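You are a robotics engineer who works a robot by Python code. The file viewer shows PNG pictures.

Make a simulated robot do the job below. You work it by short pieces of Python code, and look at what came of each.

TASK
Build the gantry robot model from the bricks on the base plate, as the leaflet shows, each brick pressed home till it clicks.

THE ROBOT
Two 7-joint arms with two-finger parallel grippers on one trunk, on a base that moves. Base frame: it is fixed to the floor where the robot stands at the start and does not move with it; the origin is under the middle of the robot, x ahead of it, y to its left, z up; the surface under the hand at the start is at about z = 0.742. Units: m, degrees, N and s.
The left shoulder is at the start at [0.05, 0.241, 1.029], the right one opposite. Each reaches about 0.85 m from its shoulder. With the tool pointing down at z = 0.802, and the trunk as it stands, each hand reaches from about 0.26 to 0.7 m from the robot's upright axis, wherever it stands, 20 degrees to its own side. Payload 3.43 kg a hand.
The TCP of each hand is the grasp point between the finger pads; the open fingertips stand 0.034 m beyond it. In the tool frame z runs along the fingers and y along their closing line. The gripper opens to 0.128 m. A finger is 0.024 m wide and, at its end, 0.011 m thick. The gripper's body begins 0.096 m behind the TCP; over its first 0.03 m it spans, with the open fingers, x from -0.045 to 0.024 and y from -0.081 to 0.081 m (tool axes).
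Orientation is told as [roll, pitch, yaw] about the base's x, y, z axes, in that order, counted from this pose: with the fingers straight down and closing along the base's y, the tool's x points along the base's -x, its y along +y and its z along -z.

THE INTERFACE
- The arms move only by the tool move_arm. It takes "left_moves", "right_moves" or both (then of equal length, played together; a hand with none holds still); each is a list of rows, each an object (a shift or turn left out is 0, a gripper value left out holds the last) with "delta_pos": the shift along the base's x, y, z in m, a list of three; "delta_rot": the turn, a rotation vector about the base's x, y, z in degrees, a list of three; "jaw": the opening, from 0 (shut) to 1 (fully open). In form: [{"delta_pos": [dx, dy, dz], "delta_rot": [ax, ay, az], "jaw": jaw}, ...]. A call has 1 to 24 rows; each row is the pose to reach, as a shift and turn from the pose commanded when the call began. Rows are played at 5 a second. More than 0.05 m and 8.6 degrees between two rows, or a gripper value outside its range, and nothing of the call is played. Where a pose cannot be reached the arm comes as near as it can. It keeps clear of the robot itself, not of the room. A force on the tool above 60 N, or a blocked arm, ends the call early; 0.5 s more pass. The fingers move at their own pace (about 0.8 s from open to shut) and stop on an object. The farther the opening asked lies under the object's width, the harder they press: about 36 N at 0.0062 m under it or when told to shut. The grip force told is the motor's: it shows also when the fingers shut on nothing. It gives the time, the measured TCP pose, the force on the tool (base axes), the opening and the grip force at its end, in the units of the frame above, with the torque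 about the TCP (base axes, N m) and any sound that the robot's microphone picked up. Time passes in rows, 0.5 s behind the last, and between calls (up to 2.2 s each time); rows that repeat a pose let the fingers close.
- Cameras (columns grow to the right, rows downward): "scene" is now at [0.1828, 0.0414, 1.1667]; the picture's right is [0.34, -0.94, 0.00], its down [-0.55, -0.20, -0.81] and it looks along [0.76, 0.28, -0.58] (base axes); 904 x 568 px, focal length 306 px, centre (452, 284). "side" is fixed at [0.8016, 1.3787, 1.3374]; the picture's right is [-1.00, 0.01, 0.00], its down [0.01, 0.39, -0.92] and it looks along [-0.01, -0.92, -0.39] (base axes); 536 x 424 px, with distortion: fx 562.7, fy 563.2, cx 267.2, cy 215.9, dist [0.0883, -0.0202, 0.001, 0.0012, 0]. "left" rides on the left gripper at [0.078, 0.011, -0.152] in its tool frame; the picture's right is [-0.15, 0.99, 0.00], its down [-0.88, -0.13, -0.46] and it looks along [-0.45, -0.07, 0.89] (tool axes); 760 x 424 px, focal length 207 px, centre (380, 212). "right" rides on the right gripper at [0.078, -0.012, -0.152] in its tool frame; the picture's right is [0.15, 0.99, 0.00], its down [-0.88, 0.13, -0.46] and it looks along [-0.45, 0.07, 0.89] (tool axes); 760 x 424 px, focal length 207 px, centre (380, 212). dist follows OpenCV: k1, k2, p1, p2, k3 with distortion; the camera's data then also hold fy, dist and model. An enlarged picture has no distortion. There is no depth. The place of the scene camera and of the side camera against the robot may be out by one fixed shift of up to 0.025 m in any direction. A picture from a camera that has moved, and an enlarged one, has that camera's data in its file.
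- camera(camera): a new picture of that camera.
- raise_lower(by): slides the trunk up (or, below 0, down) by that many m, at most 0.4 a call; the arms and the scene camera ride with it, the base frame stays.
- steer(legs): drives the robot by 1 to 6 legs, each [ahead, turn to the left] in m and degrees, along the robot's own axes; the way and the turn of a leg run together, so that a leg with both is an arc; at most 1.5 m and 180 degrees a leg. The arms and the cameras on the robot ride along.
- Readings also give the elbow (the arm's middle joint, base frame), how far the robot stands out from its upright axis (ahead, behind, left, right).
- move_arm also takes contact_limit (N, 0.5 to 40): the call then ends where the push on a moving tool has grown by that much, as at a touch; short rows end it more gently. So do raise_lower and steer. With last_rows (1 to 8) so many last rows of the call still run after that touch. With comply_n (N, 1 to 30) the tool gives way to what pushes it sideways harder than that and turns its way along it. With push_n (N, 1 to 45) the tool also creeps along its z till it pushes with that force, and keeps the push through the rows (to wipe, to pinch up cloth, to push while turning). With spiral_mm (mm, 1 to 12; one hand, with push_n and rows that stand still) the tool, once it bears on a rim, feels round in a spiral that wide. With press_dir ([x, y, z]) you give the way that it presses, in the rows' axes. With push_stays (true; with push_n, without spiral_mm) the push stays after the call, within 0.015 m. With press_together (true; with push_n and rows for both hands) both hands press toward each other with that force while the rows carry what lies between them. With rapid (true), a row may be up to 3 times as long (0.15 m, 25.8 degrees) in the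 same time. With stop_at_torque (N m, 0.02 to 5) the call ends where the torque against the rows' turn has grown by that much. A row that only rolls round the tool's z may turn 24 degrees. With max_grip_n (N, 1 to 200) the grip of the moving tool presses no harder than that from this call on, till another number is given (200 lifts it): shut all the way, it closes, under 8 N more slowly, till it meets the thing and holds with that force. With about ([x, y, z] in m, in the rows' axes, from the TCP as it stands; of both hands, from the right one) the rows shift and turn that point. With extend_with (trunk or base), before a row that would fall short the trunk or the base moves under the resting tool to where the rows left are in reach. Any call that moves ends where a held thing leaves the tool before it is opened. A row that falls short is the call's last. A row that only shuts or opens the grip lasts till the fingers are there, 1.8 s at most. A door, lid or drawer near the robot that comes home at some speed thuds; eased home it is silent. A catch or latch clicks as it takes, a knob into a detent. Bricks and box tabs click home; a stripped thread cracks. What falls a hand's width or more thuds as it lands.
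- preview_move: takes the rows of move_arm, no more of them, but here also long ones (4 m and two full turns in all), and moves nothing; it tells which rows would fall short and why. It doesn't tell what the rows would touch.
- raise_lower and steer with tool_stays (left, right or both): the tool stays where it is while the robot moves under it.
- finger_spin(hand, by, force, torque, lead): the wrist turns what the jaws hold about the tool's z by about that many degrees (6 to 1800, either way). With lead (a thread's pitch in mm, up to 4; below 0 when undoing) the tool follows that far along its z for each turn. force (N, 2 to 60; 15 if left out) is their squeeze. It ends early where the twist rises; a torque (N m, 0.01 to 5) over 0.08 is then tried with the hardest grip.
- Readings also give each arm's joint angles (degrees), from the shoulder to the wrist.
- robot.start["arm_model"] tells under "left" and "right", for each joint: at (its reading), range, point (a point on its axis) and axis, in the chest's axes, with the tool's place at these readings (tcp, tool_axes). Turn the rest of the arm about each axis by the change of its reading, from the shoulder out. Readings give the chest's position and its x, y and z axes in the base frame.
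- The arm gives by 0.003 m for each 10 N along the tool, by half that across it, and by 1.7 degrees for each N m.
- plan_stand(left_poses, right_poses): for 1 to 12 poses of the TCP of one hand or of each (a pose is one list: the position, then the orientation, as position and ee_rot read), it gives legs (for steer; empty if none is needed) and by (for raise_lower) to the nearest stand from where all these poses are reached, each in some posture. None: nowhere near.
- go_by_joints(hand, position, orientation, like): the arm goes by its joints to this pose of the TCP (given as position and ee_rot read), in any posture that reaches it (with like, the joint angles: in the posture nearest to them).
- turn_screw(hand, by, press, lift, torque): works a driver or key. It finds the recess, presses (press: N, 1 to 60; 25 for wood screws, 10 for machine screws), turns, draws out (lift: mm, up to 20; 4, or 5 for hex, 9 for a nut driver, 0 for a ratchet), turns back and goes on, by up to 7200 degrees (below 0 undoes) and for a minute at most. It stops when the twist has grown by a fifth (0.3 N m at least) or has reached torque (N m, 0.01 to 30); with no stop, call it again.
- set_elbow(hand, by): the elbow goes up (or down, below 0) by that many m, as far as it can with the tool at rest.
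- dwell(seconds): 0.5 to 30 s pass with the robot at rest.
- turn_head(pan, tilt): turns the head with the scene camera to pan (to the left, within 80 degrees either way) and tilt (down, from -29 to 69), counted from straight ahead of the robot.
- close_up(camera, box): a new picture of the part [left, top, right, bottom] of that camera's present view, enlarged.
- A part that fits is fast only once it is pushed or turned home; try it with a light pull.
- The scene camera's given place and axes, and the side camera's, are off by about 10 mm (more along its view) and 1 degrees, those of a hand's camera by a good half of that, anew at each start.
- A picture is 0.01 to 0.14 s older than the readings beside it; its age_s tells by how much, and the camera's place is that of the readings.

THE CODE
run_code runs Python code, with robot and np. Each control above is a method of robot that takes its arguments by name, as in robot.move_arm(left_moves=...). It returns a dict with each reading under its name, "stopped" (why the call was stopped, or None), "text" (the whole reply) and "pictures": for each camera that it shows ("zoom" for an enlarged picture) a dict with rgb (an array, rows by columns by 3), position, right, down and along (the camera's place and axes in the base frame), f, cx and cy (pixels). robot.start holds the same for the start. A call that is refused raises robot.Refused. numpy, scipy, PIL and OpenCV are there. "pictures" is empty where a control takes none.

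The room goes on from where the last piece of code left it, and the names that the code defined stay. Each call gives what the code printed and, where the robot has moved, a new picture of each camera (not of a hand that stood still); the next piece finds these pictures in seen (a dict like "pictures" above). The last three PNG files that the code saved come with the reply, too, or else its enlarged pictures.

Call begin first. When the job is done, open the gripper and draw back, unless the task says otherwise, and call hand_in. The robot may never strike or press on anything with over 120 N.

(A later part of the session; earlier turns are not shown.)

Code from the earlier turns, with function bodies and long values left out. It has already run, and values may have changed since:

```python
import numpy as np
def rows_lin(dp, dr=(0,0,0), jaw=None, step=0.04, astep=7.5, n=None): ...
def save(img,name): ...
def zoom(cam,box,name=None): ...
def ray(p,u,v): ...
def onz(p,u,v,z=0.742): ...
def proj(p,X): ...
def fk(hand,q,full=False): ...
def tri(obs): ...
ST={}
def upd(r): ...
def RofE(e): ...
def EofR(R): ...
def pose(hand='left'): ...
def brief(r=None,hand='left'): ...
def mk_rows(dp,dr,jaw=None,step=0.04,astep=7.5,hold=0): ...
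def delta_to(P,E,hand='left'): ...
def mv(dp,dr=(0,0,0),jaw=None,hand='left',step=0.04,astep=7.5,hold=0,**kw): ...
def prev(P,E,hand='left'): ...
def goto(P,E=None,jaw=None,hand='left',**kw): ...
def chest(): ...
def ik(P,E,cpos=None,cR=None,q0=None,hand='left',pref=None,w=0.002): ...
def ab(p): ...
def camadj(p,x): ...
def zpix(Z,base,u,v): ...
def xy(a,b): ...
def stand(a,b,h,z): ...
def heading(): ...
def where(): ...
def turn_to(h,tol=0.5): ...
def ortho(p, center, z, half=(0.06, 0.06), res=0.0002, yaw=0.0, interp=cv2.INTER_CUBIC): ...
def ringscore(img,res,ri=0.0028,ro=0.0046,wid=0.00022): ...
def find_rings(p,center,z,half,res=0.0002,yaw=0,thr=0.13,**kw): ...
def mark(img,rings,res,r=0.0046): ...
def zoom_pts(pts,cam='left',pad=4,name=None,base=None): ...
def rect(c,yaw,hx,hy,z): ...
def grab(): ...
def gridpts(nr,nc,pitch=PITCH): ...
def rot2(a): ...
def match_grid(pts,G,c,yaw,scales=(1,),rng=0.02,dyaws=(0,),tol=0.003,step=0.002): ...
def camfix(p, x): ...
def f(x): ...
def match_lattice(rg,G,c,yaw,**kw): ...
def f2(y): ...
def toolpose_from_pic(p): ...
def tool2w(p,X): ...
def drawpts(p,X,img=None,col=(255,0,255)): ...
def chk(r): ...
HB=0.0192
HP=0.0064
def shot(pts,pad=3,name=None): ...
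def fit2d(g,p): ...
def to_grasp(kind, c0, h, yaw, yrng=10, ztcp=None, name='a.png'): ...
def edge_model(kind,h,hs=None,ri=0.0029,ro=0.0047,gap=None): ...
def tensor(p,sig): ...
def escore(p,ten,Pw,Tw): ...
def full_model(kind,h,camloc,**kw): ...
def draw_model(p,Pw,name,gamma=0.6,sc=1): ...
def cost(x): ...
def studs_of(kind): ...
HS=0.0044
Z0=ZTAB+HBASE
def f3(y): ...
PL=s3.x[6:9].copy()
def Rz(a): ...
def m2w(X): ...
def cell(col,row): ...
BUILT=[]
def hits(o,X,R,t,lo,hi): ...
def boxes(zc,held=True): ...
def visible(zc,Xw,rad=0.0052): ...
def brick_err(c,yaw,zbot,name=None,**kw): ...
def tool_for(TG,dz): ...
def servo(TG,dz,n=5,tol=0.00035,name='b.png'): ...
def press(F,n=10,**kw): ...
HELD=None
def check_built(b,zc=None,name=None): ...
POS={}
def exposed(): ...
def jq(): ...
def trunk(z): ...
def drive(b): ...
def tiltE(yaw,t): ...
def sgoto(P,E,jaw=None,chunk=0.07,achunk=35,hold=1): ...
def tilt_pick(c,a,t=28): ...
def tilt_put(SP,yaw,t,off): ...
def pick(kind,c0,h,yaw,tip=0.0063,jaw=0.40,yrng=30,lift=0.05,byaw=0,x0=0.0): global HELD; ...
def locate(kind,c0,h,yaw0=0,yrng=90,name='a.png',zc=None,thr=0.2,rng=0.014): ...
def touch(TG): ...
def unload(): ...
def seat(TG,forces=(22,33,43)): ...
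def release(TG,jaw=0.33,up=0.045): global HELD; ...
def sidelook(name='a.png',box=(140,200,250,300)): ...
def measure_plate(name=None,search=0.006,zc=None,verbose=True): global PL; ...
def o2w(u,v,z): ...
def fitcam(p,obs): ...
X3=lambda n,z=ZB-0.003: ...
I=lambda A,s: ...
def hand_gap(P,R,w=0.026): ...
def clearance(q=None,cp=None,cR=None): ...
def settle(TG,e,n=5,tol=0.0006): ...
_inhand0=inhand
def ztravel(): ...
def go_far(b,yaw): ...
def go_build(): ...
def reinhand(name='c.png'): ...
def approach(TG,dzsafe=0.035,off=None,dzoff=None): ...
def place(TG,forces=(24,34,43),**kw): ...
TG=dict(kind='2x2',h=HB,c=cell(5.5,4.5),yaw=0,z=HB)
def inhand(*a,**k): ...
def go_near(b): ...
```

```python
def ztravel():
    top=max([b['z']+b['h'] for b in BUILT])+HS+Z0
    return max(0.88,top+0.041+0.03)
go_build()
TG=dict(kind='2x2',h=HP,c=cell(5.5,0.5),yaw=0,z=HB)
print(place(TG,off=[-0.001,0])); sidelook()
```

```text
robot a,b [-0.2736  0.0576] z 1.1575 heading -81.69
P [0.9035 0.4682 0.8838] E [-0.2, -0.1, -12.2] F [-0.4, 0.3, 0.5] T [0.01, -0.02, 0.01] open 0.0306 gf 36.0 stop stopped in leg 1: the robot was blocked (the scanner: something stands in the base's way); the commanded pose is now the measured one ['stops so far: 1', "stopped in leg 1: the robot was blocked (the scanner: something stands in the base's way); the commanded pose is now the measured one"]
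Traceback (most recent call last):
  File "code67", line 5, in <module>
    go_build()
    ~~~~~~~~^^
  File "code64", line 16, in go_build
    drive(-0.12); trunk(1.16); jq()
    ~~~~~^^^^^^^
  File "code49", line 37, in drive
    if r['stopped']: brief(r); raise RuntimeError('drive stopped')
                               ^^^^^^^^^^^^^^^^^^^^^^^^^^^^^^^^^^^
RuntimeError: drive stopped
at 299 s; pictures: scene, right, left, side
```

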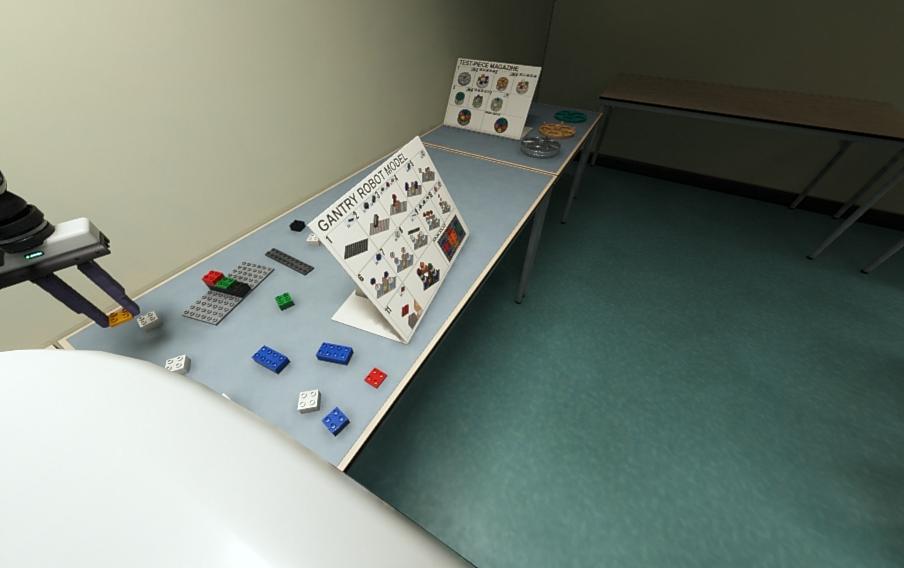

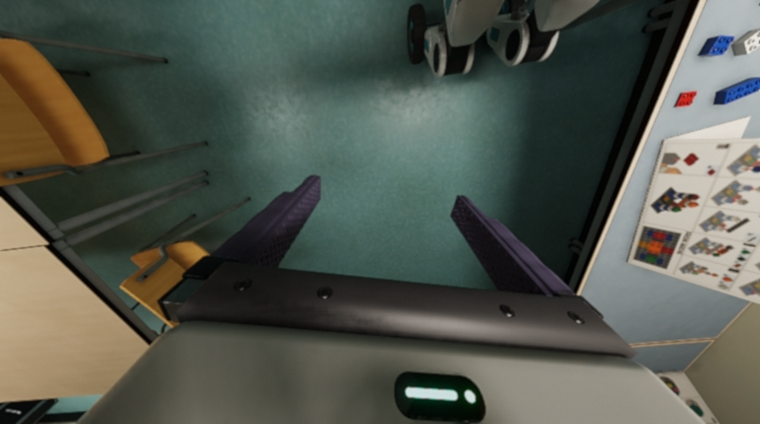

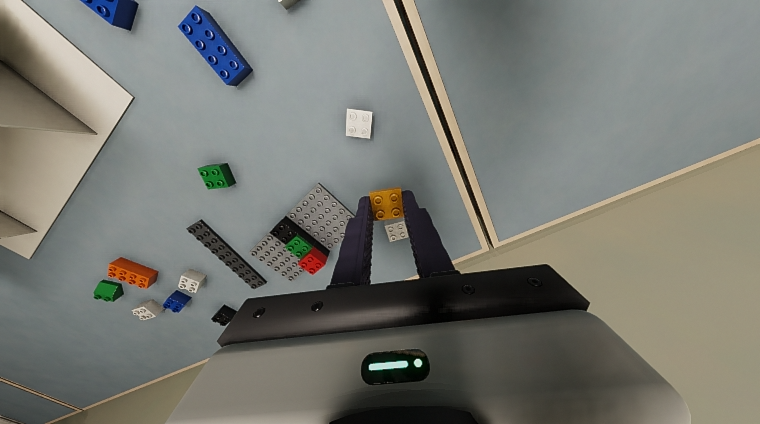

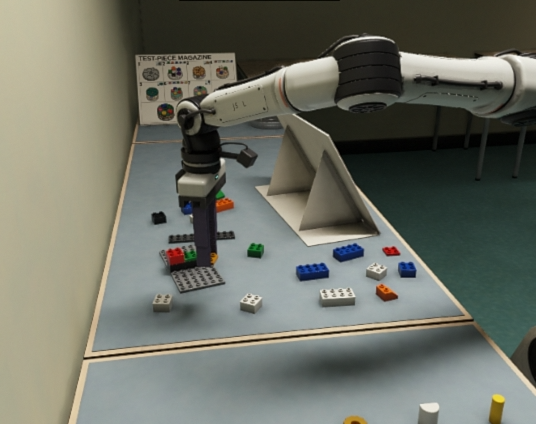

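```python
print(ST['text'])
r=upd(robot.steer(legs=[[-0.35,0]])); brief(r); where()
```

```text
clock: 299.1
left_position: [0.9035, 0.4682, 0.8838]
left_ee_rot: [-0.2, -0.1, -12.2]
left_ft_force: [-0.4, 0.3, 0.5]
left_wrist_torque: [0.01, -0.02, 0.01]
left_opening: 0.0306
left_grasp_force: 36.0
left_joint angles: [61.6, 113.5, -87.0, 72.1, 108.6, -71.6, 25.3]
left_elbow: [0.6653, 0.6291, 1.2084]
right_position: [-0.2101, 0.1383, 1.1515]
right_ee_rot: [-0.1, 0.2, -97.8]
right_ft_force: [-0.2, 0.2, 0.2]
right_wrist_torque: [0.0, 0.01, 0.01]
right_opening: 0.128
right_grasp_force: 0.1
right_joint angles: [168.4, 73.9, -133.9, 108.4, -61.7, 115.4, -130.7]
right_elbow: [-0.3742, 0.3506, 1.2499]
trunk travel left (down, up): [-0.328, 0.073]
robot x, y, heading: [0.1438, 0.5115, -81.8]
stands out: [0.365, 0.28, 0.795, 0.602]
chest position: [0.1438, 0.5105, 1.1575]
chest axes: [[0.1446, -0.9895, 0.0], [0.9895, 0.1446, 0.0], [0.0, 0.0, 1.0]]
head pan, tilt: [30.1, 44.9]
stops so far: 1
stopped in leg 1: the robot was blocked (the scanner: something stands in the base's way); the commanded pose is now the measured one
P [0.8517 0.8183 0.8842] E [-0.4, -0.2, -12.4] F [-0.2, 0.9, -0.4] T [-0.05, -0.02, -0.01] open 0.0306 gf 35.7 stop None ['stops so far: 1']
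robot a,b [-0.2774  0.4143] z 1.1576 heading -81.85
at 301 s; pictures: scene, right, left, side
```

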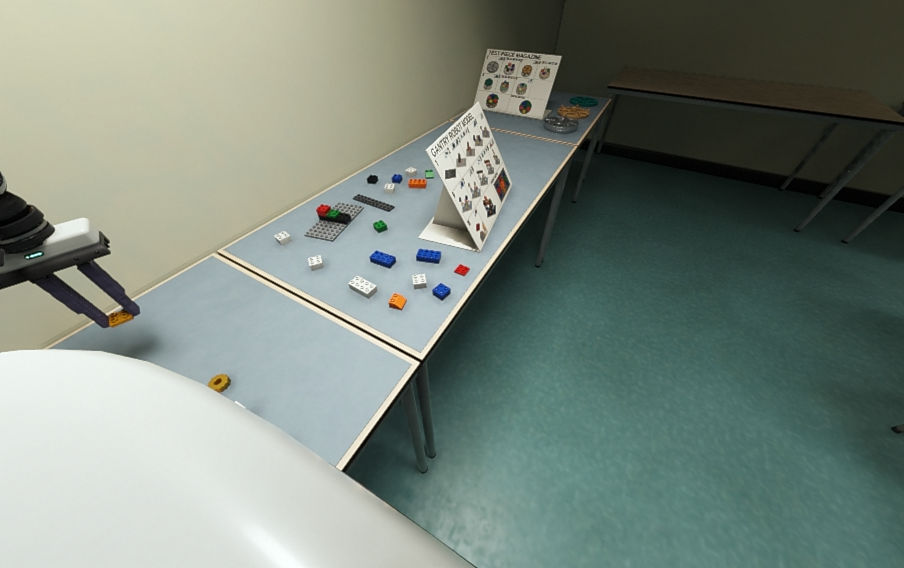

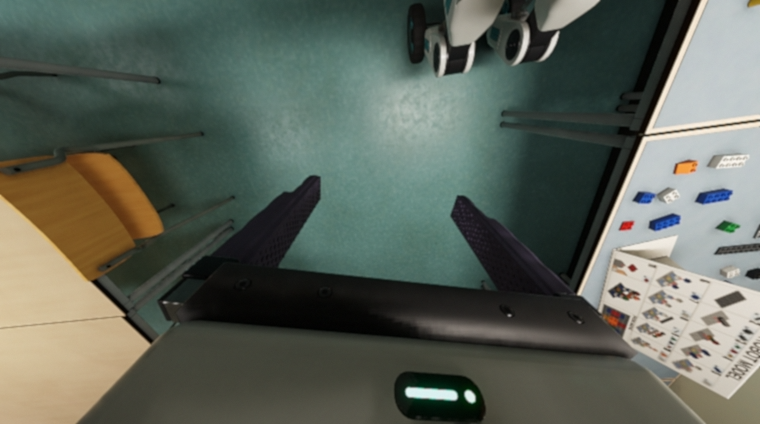

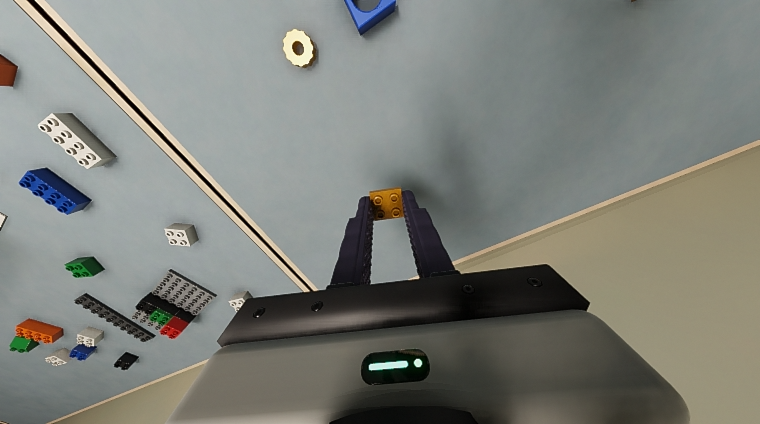

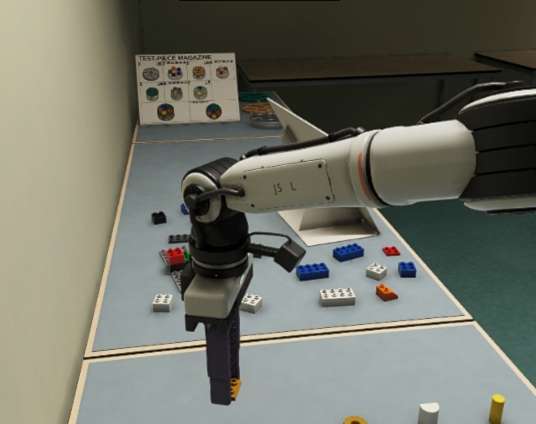

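```python
ATGT=-0.288
turn_to(-85.6,0.5); where()
a0=ab(chest()[0])[0]; d=(ATGT-a0)/np.sin(np.radians(heading()+82.2)); print(d)
r=upd(robot.steer(legs=[[float(min(d,0.2)),0]])); where()
turn_to(-82.3,0.3); where()
def drive(b):
    cp,_=chest(); a0,b0=ab(cp); d=b0-b
    if abs(d)<0.01: return
    want=-82.2+np.clip(np.degrees(np.arctan((ATGT-a0)/d)),-1.0,1.0)
    if abs(want-heading())>0.45: upd(robot.steer(legs=[[0,float(want-heading())]]))
    aend=a0+d*np.tan(np.radians(heading()+82.2)); assert aend<-0.279,aend
    r=upd(robot.steer(legs=[[float(d),0]])); where()
    if r['stopped']: brief(r); raise RuntimeError('drive stopped')
drive(-0.13); jq()
```

```text
robot a,b [-0.2768  0.4135] z 1.1551 heading -85.58
0.18902360201042148
robot a,b [-0.2871  0.2252] z 1.1571 heading -85.68
robot a,b [-0.2869  0.2255] z 1.1571 heading -82.28
robot a,b [-0.2894 -0.129 ] z 1.157 heading -82.28
q [61.6, 113.5, -87.0, 72.1, 108.6, -71.6, 25.4] elbow [ 0.2428 -0.0866] 1.2081 leaflet gap arm/hand (0.2, 0.16)
at 308 s; pictures: scene, right, left, side
```

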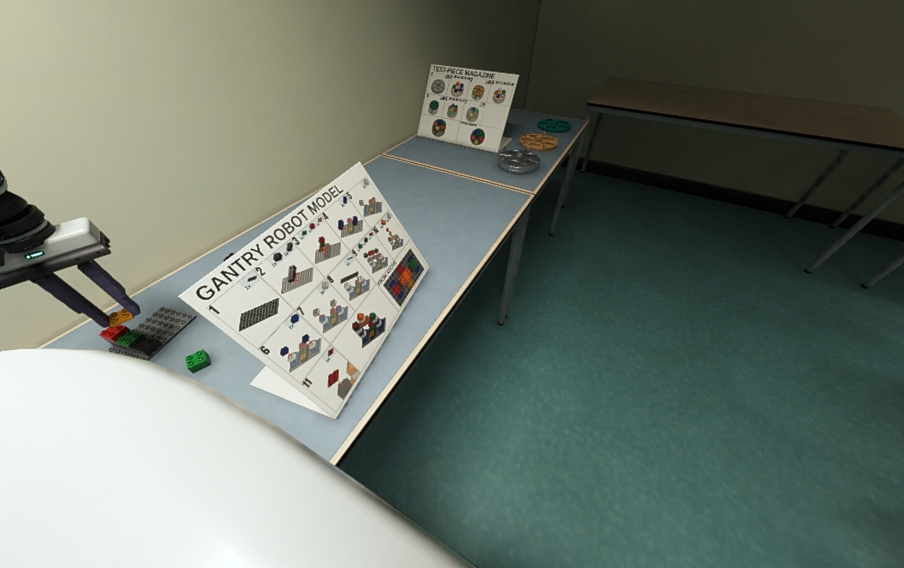

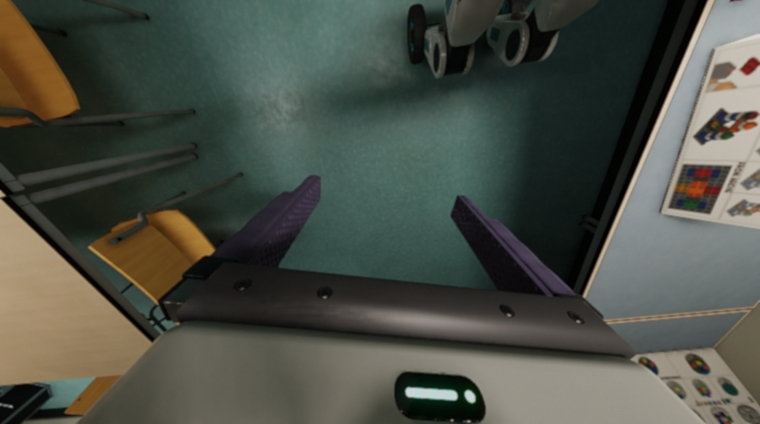

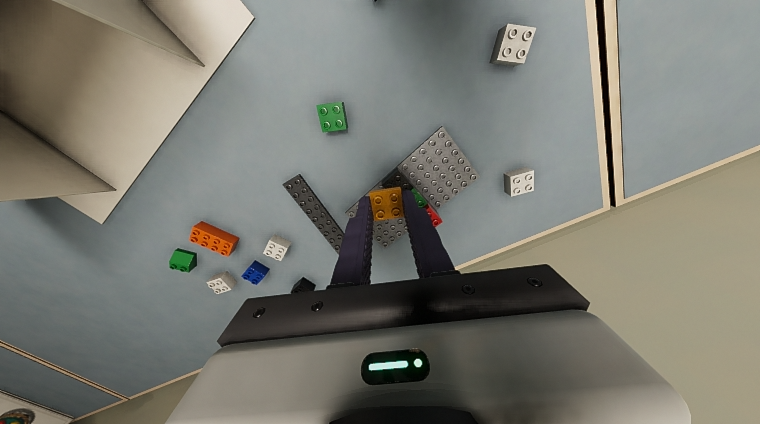

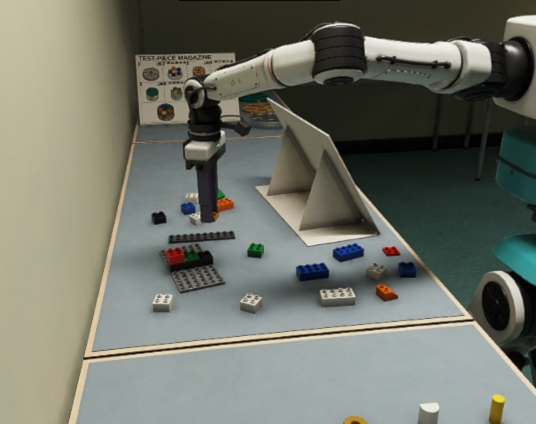

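```python
TG=dict(kind='2x2',h=HP,c=cell(5.5,0.5),yaw=0,z=HB)
print(place(TG,off=[-0.001,0])); sidelook()
```

```text
q [59.9, 109.0, -95.1, 64.9, 115.4, -65.1, 52.4] elbow [ 0.2538 -0.1079] 1.1969 leaflet gap arm/hand (0.19, 0.165)
in hand x,y,z(mm),yaw,pitch [ 0.42 -0.32 36.09  0.37 -0.38] score 0.44
plate [ 0.9587  0.3006 21.9469] studs 36/36/36 rms 0.05mm dz 0.2 tilt [0.05 0.04]
   brick err (model frame, mm) [  1.62  -1.91 -20.54] rot [-0.15 -0.12  0.93]
   brick err (model frame, mm) [-0.08 -0.66 -0.38] rot [-0.16 -0.12  0.43]
   brick err (model frame, mm) [-0.26  0.37  0.99] rot [-0.14 -0.1  -0.08]
   brick err (model frame, mm) [-0.27  0.37 -3.03] rot [-0.14 -0.1  -0.08]
   brick err (model frame, mm) [-0.25  0.1  -2.93] rot [-0.18 -0.13 -0.08]
   brick err (model frame, mm) [-0.2   0.01 -2.34] rot [-0.19 -0.15 -0.06]
   brick err (model frame, mm) [ 0.59  0.09 -1.39] rot [-0.16 -0.07 -0.06]
P [0.9291 0.2878 0.8068] E [0.2, 0.6, 21.6] F [-0.3, 0.2, 0.6] T [0.01, 0.0, 0.01] open 0.0306 gf 35.4 stop stopped in row 6 (left hand): the force on the tool changed by as much as was asked; the commanded pose now lies on the row's line, as far along as the tool got ['stops so far: 1', "stopped in row 6 (left hand): the force on the tool changed by as much as was asked; the commanded pose now lies on the row's line, as far along as the tool got"]
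plate [ 0.9582  0.2993 21.8246] studs 36/36/36 rms 0.07mm dz 0.9 tilt [-0.02  0.1 ]
   brick err (model frame, mm) [ 0.8   0.04 -3.56] rot [-0.16 -0.09 -0.07]
   brick err (model frame, mm) [ 0.05 -0.04 -2.5 ] rot [-0.15 -0.09 -0.08]
     F [-0.2, 0.2, 0.1]
P [0.9302 0.2867 0.8025] E [-0.1, 0.4, 21.6] F [-2.4, -1.6, 23.6] T [0.13, 0.19, -0.05] open 0.0306 gf 35.8 stop None ['heard: click', 'stops so far: 1']
   brick err (model frame, mm) [ 0.05 -0.01  0.76] rot [ 0.06 -0.02 -0.15]
unloaded [1.29 0.24 3.31]
click True
P [0.9286 0.2874 0.8006] E [0.0, 0.4, 21.6] F [0.3, -0.8, -0.3] T [-0.03, -0.01, 0.01] open 0.0426 gf 0.1 stop None ['stops so far: 1']
P [0.9289 0.2871 0.8463] E [0.0, 0.4, 21.6] F [-0.2, -0.2, -0.1] T [-0.04, 0.02, 0.02] open 0.0426 gf 0.0 stop None ['stops so far: 1']
plate [ 0.9585  0.2997 21.7908] studs 46/46/47 rms 0.06mm dz 0.1 tilt [-0.09  0.13]
height off by 0.25 mm, score 0.44
True
at 328 s; pictures: scene, left, side, c.png, b.png, a.png
```

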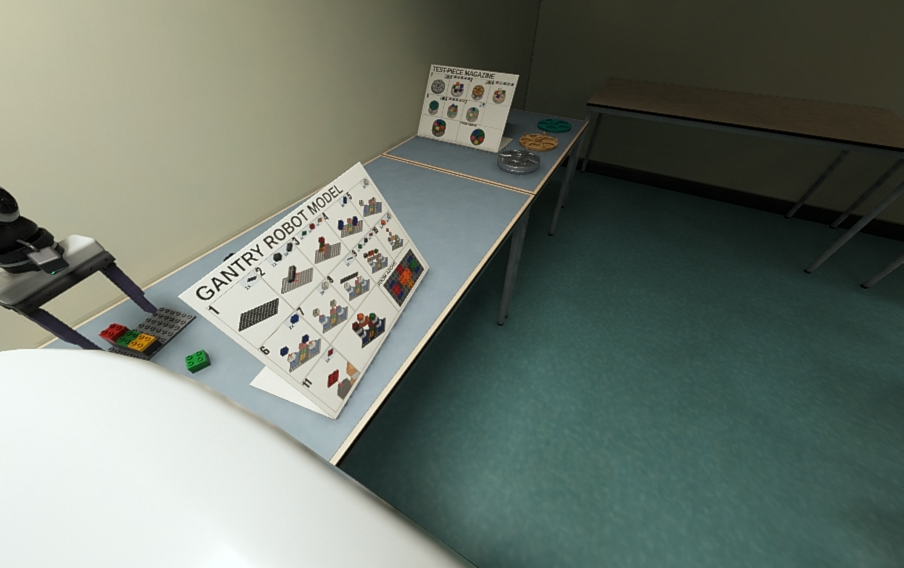

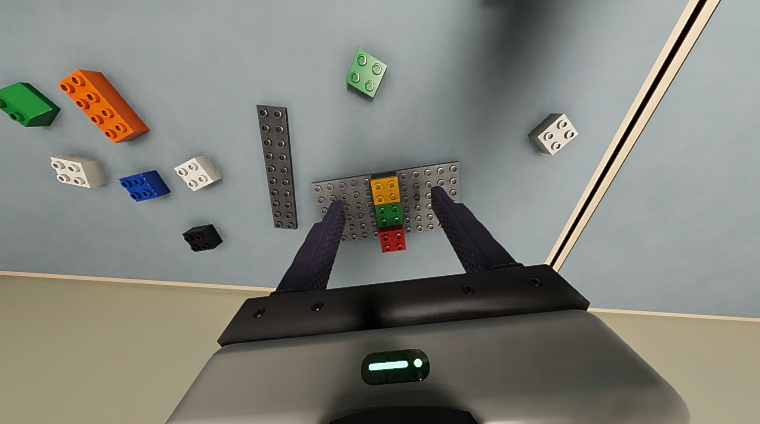

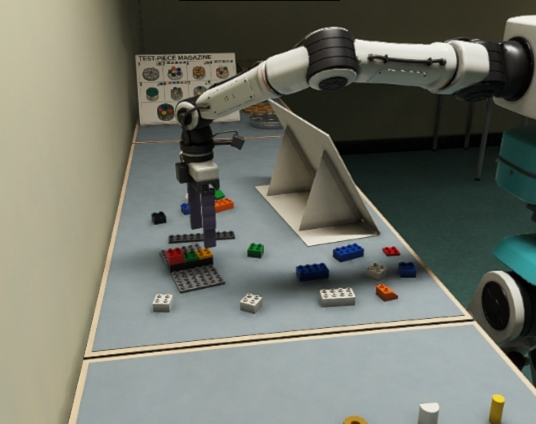

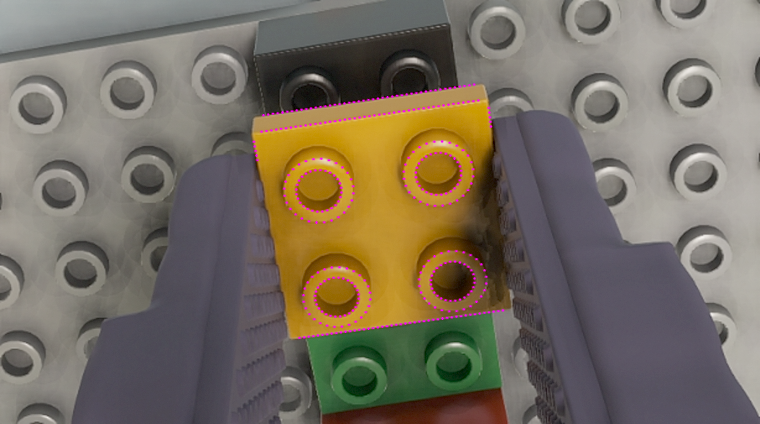

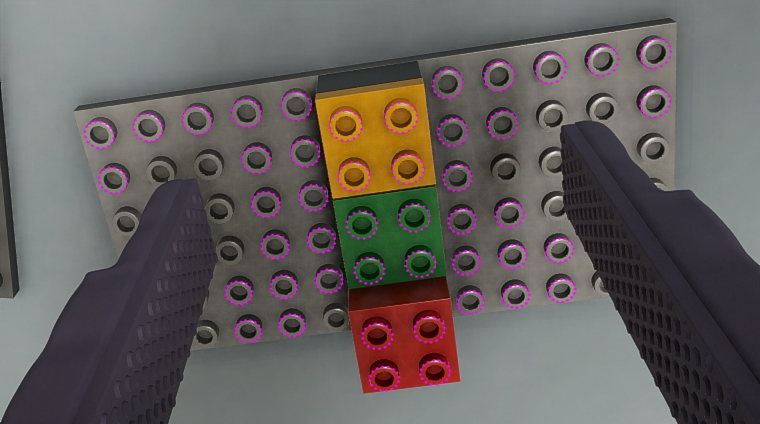

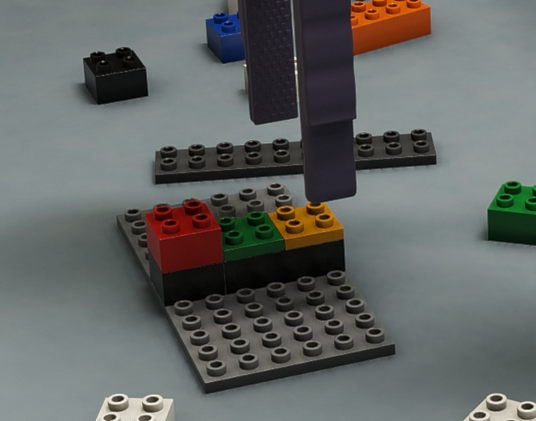

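```python
def brief(r=None,hand='left'):
    r=r or ST
    extra=[l[:60] for l in r['text'].split('\n') if not any(l.startswith(k) for k in ('clock','left_','right_','trunk travel','robot x','stands out','chest','head pan','left joints allow','right joints allow','stops so far: 1'))]
    print('P',np.array(r[hand+'_position']),'E',r[hand+'_ee_rot'],'F',r[hand+'_ft_force'],'open',r[hand+'_opening'],'gf',r[hand+'_grasp_force'],extra or '')
def go_build(b=-0.13,z=1.15):
    cp,cR=chest(); p=cp+cR@[0.15,0.745,0]; zt=ztravel()+max(0,cp[2]-z)
    q=pose()[0]
    if q[2]<zt-0.02: sgoto([q[0]+0.01,q[1],min(zt,max(0.90,ztravel()))],[0,0,ST['left_ee_rot'][2]])
    sgoto([p[0],p[1],zt],[0,0,np.clip(ST['left_ee_rot'][2],-90,40)])
    drive(b); trunk(z); jq()
go_near(0.15)
r=sgoto([POS['b24a'][0]+0.01,POS['b24a'][1]+0.03,0.86],[0,0,12.5]); jq()
r=sgoto([POS['b24a'][0],POS['b24a'][1],0.82],[0,0,12.5]); jq()
x=pick('2x4',POS['b24a'],HB,12.5)
```

```text
robot a,b [-0.288   0.1482] z 1.1566 heading -82.18
q [57.3, 117.0, -84.6, 85.8, 107.4, -67.5, 48.5] elbow [0.2371 0.2033] 1.2239 leaflet gap arm/hand (0.338, 0.288)
q [51.5, 101.7, -68.9, 104.4, 92.9, -72.2, 98.1] elbow [0.2578 0.1295] 1.1887 leaflet gap arm/hand (0.15, 0.095)
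q [49.2, 94.1, -70.1, 100.2, 89.3, -68.9, 101.7] elbow [0.2632 0.0968] 1.1631 leaflet gap arm/hand (0.108, 0.072)
locate 2x4 [695.7 344.6 741.5  12.6] score 0.42
locate 2x4 [695.6 342.3 741.1  12.6] score 0.41
P [0.6966 0.3423 0.783 ] E [-0.2, -0.4, 12.8] F [0.0, 0.0, -1.1] open 0.0306 gf 36.3 
P [0.6989 0.3405 0.8317] E [-0.2, -0.4, 12.8] F [0.3, -0.1, -0.5] open 0.0306 gf 36.6 
q [49.1, 94.5, -68.1, 100.3, 89.2, -70.7, 101.5] elbow [0.2635 0.0976] 1.1673 leaflet gap arm/hand (0.11, 0.068)
in hand x,y,z(mm),yaw,pitch [ 1.57 -0.35 40.77  0.31  0.09] score 0.43
at 343 s; pictures: scene, right, left, side, a.png, c.png
```

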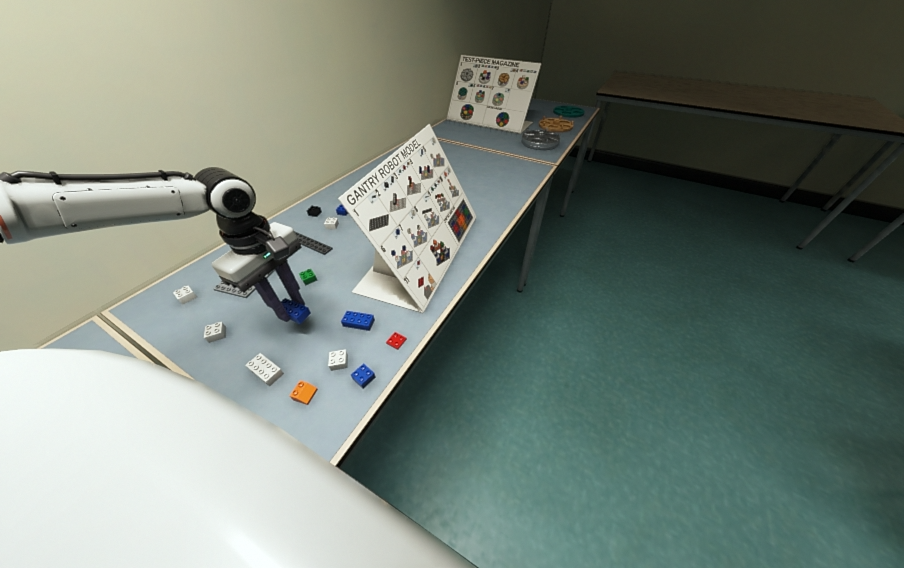

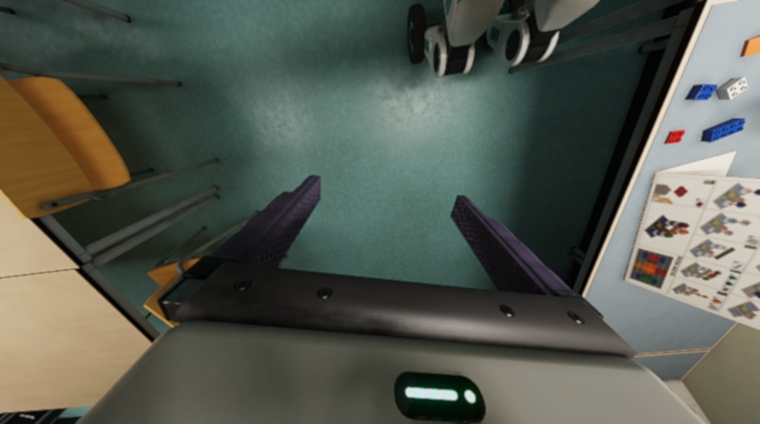

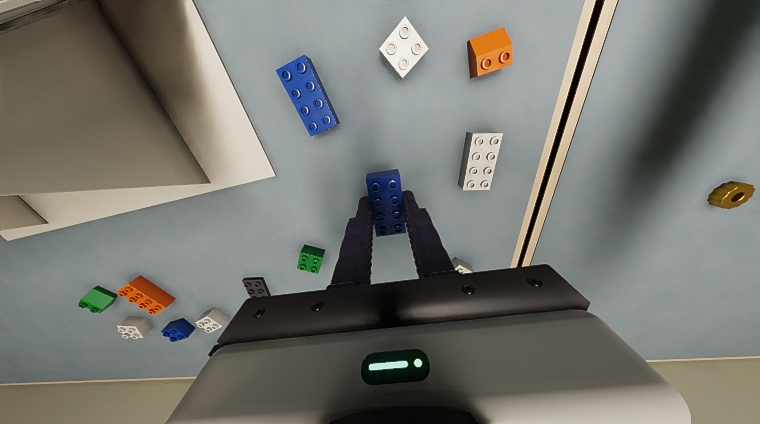

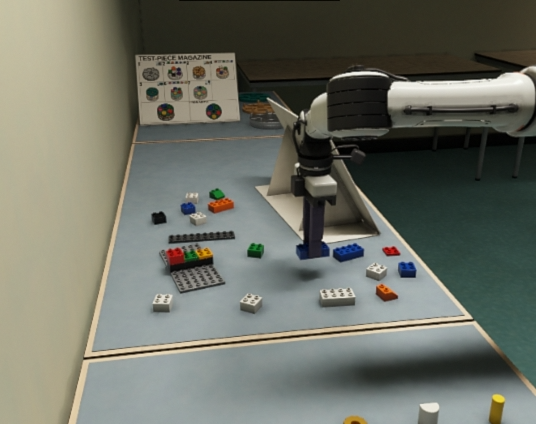

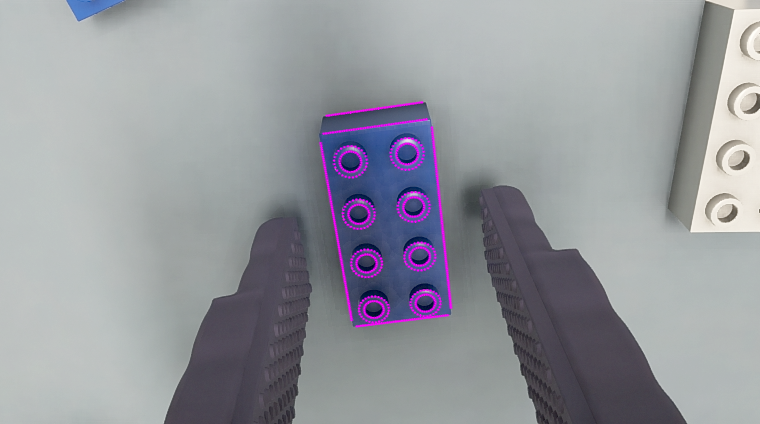

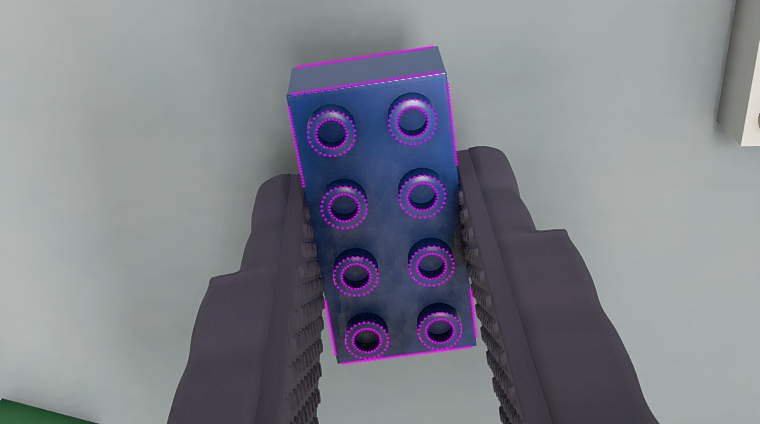

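```python
r=sgoto([0.73,0.40,0.86],[0,0,12.5])
go_build(-0.16)
TG=dict(kind='2x4',h=HB,c=cell(9.5,2.5),yaw=0,z=0.0)
print(place(TG,forces=(32,42),dzsafe=0.04)); sidelook()
```

```text
robot a,b [-0.2886 -0.1715] z 1.155 heading -82.02
q [56.6, 114.7, -85.0, 73.6, 111.1, -70.0, 50.3] elbow [ 0.2437 -0.1266] 1.2183 leaflet gap arm/hand (0.18, 0.139)
q [55.3, 95.9, -94.3, 40.0, 123.4, -69.1, 41.1] elbow [ 0.2654 -0.206 ] 1.1621 leaflet gap arm/hand (0.12, 0.203)
in hand x,y,z(mm),yaw,pitch [ 1.62 -0.34 40.68  0.33  0.11] score 0.43
plate [ 0.9586  0.2986 21.8598] studs 44/45/45 rms 0.06mm dz -0.0 tilt [-0.06  0.07]
   brick err (model frame, mm) [ -1.68  -1.44 -23.37] rot [-0.29  0.13  0.09]
   brick err (model frame, mm) [ 0.22  1.39 -1.79] rot [-0.26  0.15  0.1 ]
   brick err (model frame, mm) [ 0.96 -0.42 -0.52] rot [-0.23  0.12  0.1 ]
   brick err (model frame, mm) [ 0.95 -0.45 -4.46] rot [-0.24  0.12  0.09]
   brick err (model frame, mm) [ 0.06  0.63 -2.64] rot [-0.24  0.1   0.12]
   brick err (model frame, mm) [ 0.   -0.52 -1.78] rot [-0.26  0.12  0.11]
   brick err (model frame, mm) [-0.65  0.67 -1.43] rot [-0.26  0.07  0.12]
P [0.9836 0.2392 0.7909] E [0.3, -0.1, 21.4] F [-0.3, 0.3, 1.0] open 0.0306 gf 35.9 ['stopped in row 7 (left hand): the force on the tool changed ']
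plate [ 0.9583  0.2992 21.8258] studs 41/43/43 rms 0.06mm dz 1.0 tilt [-0.01  0.12]
   brick err (model frame, mm) [ 0.    0.03 -3.01] rot [-0.26  0.14  0.03]
P [0.9836 0.2409 0.7874] E [-0.3, -0.1, 21.7] F [-7.5, -3.7, 33.2] open 0.0306 gf 36.7 ['heard: click']
   brick err (model frame, mm) [0.01 0.06 0.42] rot [ 0.13  0.15 -0.13]
unloaded [1.79 0.02 1.79]
click True
P [0.9838 0.2402 0.7871] E [0.4, 0.1, 21.8] F [-0.1, 0.6, 0.3] open 0.0424 gf 0.0 
P [0.9814 0.2397 0.8325] E [0.4, 0.1, 21.8] F [0.1, 0.7, 0.2] open 0.0424 gf 0.2 
plate [ 0.9564  0.2987 21.8986] studs 54/56/56 rms 0.05mm dz 1.4 tilt [-0.    0.14]
height off by 0.25 mm, score 0.38
True
at 368 s; pictures: scene, right, left, side, c.png, b.png, a.png
```

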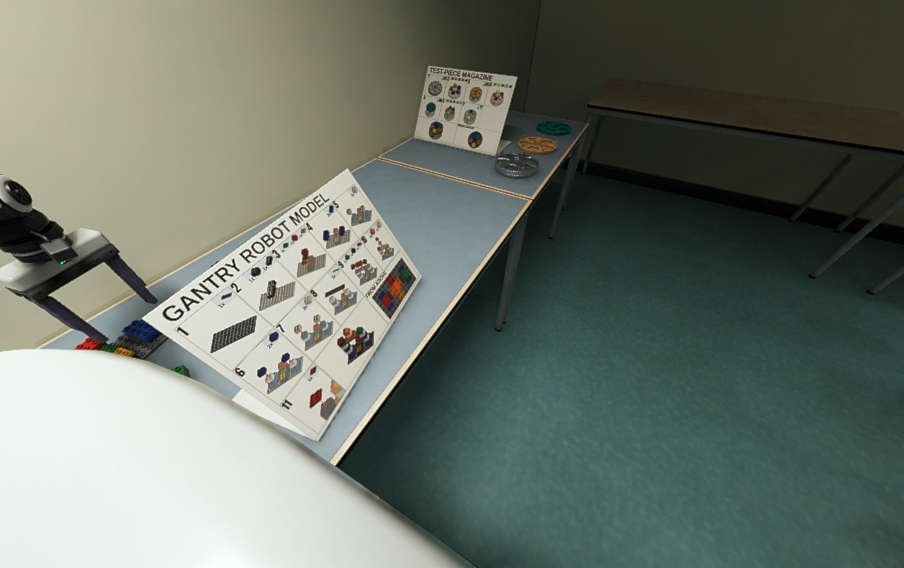

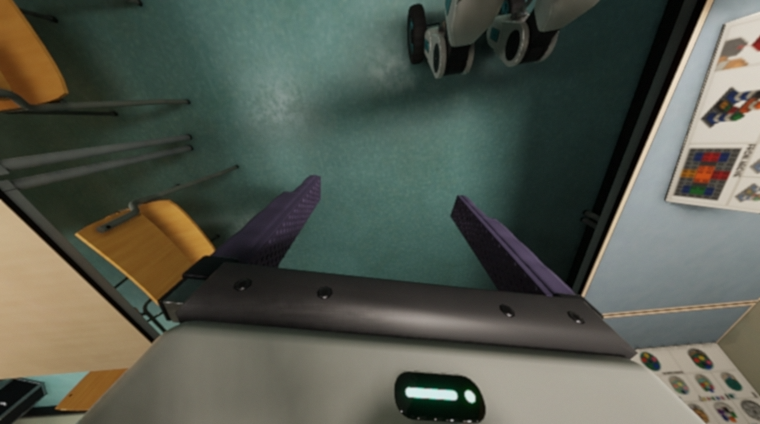

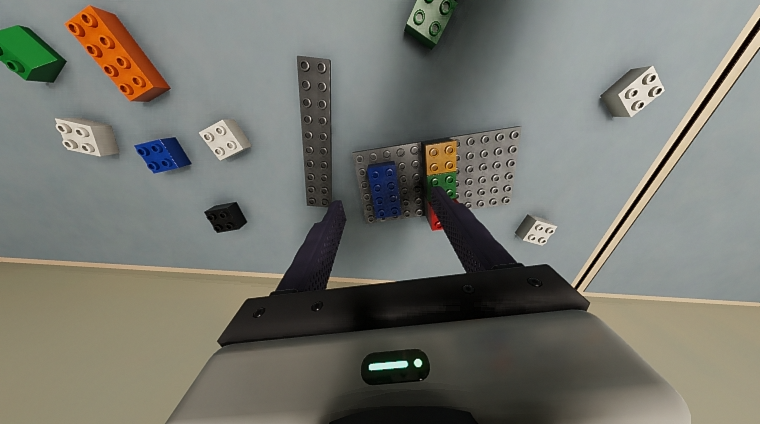

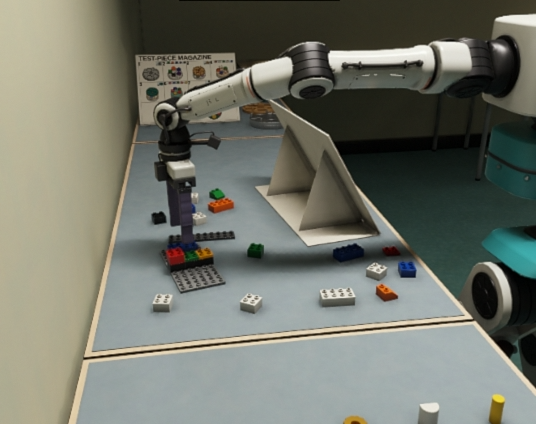

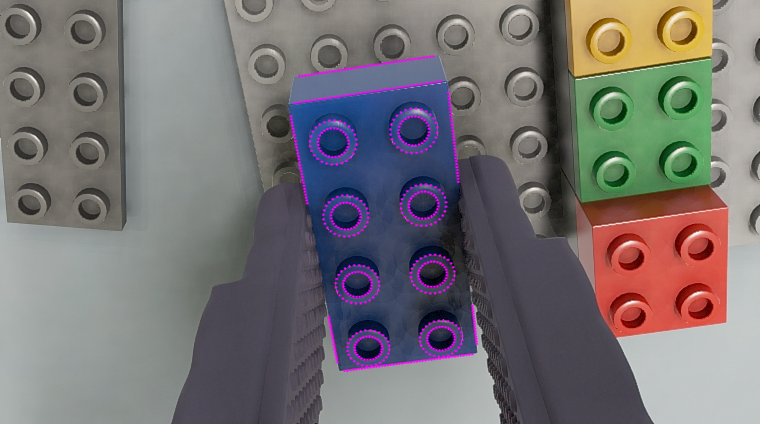

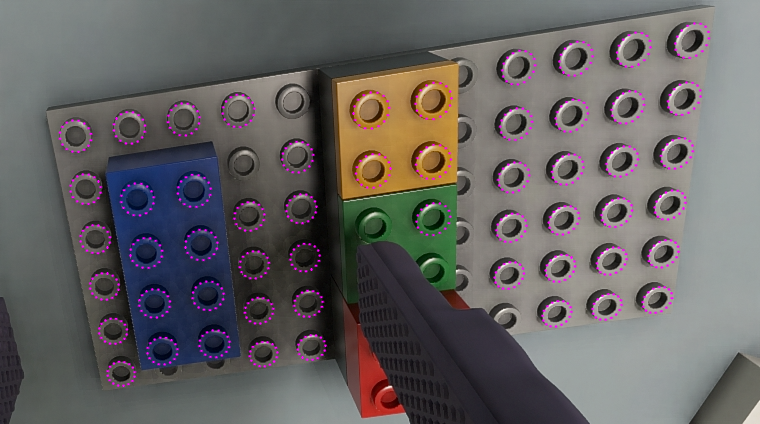

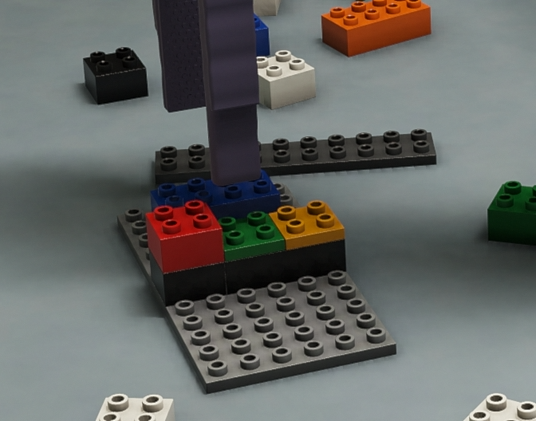

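```python
go_near(0.22)
nl=rot2(-63.4)@[-1,0]   # direction away from the leaflet
c=POS['b24b']
r=sgoto([c[0]+nl[0]*0.09,c[1]+nl[1]*0.09,0.86],[0,0,-63.4],jaw=0.64); jq()
r=sgoto([c[0]+nl[0]*0.035,c[1]+nl[1]*0.035,0.812],[0,0,-63.4]); jq()
c,a=locate('2x4',c,HB,26.6,30)
print([hand_gap(np.r_[c+nl*0.003,z],RofE([0,0,a-90]),0.041) for z in(0.78,0.81,0.83)])
zoom('scene',[280,150,480,360],'b.png')
```

```text
robot a,b [-0.2896  0.2215] z 1.1555 heading -82.29
q [54.0, 116.9, -82.7, 85.5, 109.0, -66.9, 47.7] elbow [0.2373 0.2647] 1.2266 leaflet gap arm/hand (0.394, 0.343)
q [53.3, 78.2, -59.3, 109.7, 81.5, -87.5, 48.7] elbow [0.2504 0.0984] 1.1149 leaflet gap arm/hand (0.137, 0.114)
q [86.3, 70.4, -105.0, 94.1, 87.3, -71.7, 43.3] elbow [0.237  0.0485] 1.1415 leaflet gap arm/hand (0.07, 0.059)
locate 2x4 [607.3 256.5 741.6  27. ] score 0.41
[(np.float64(0.019), 'bulge'), (np.float64(0.02), 'bulge'), (np.float64(0.022), 'bulge')]
at 383 s; pictures: scene, right, left, side, a.png, b.png
```

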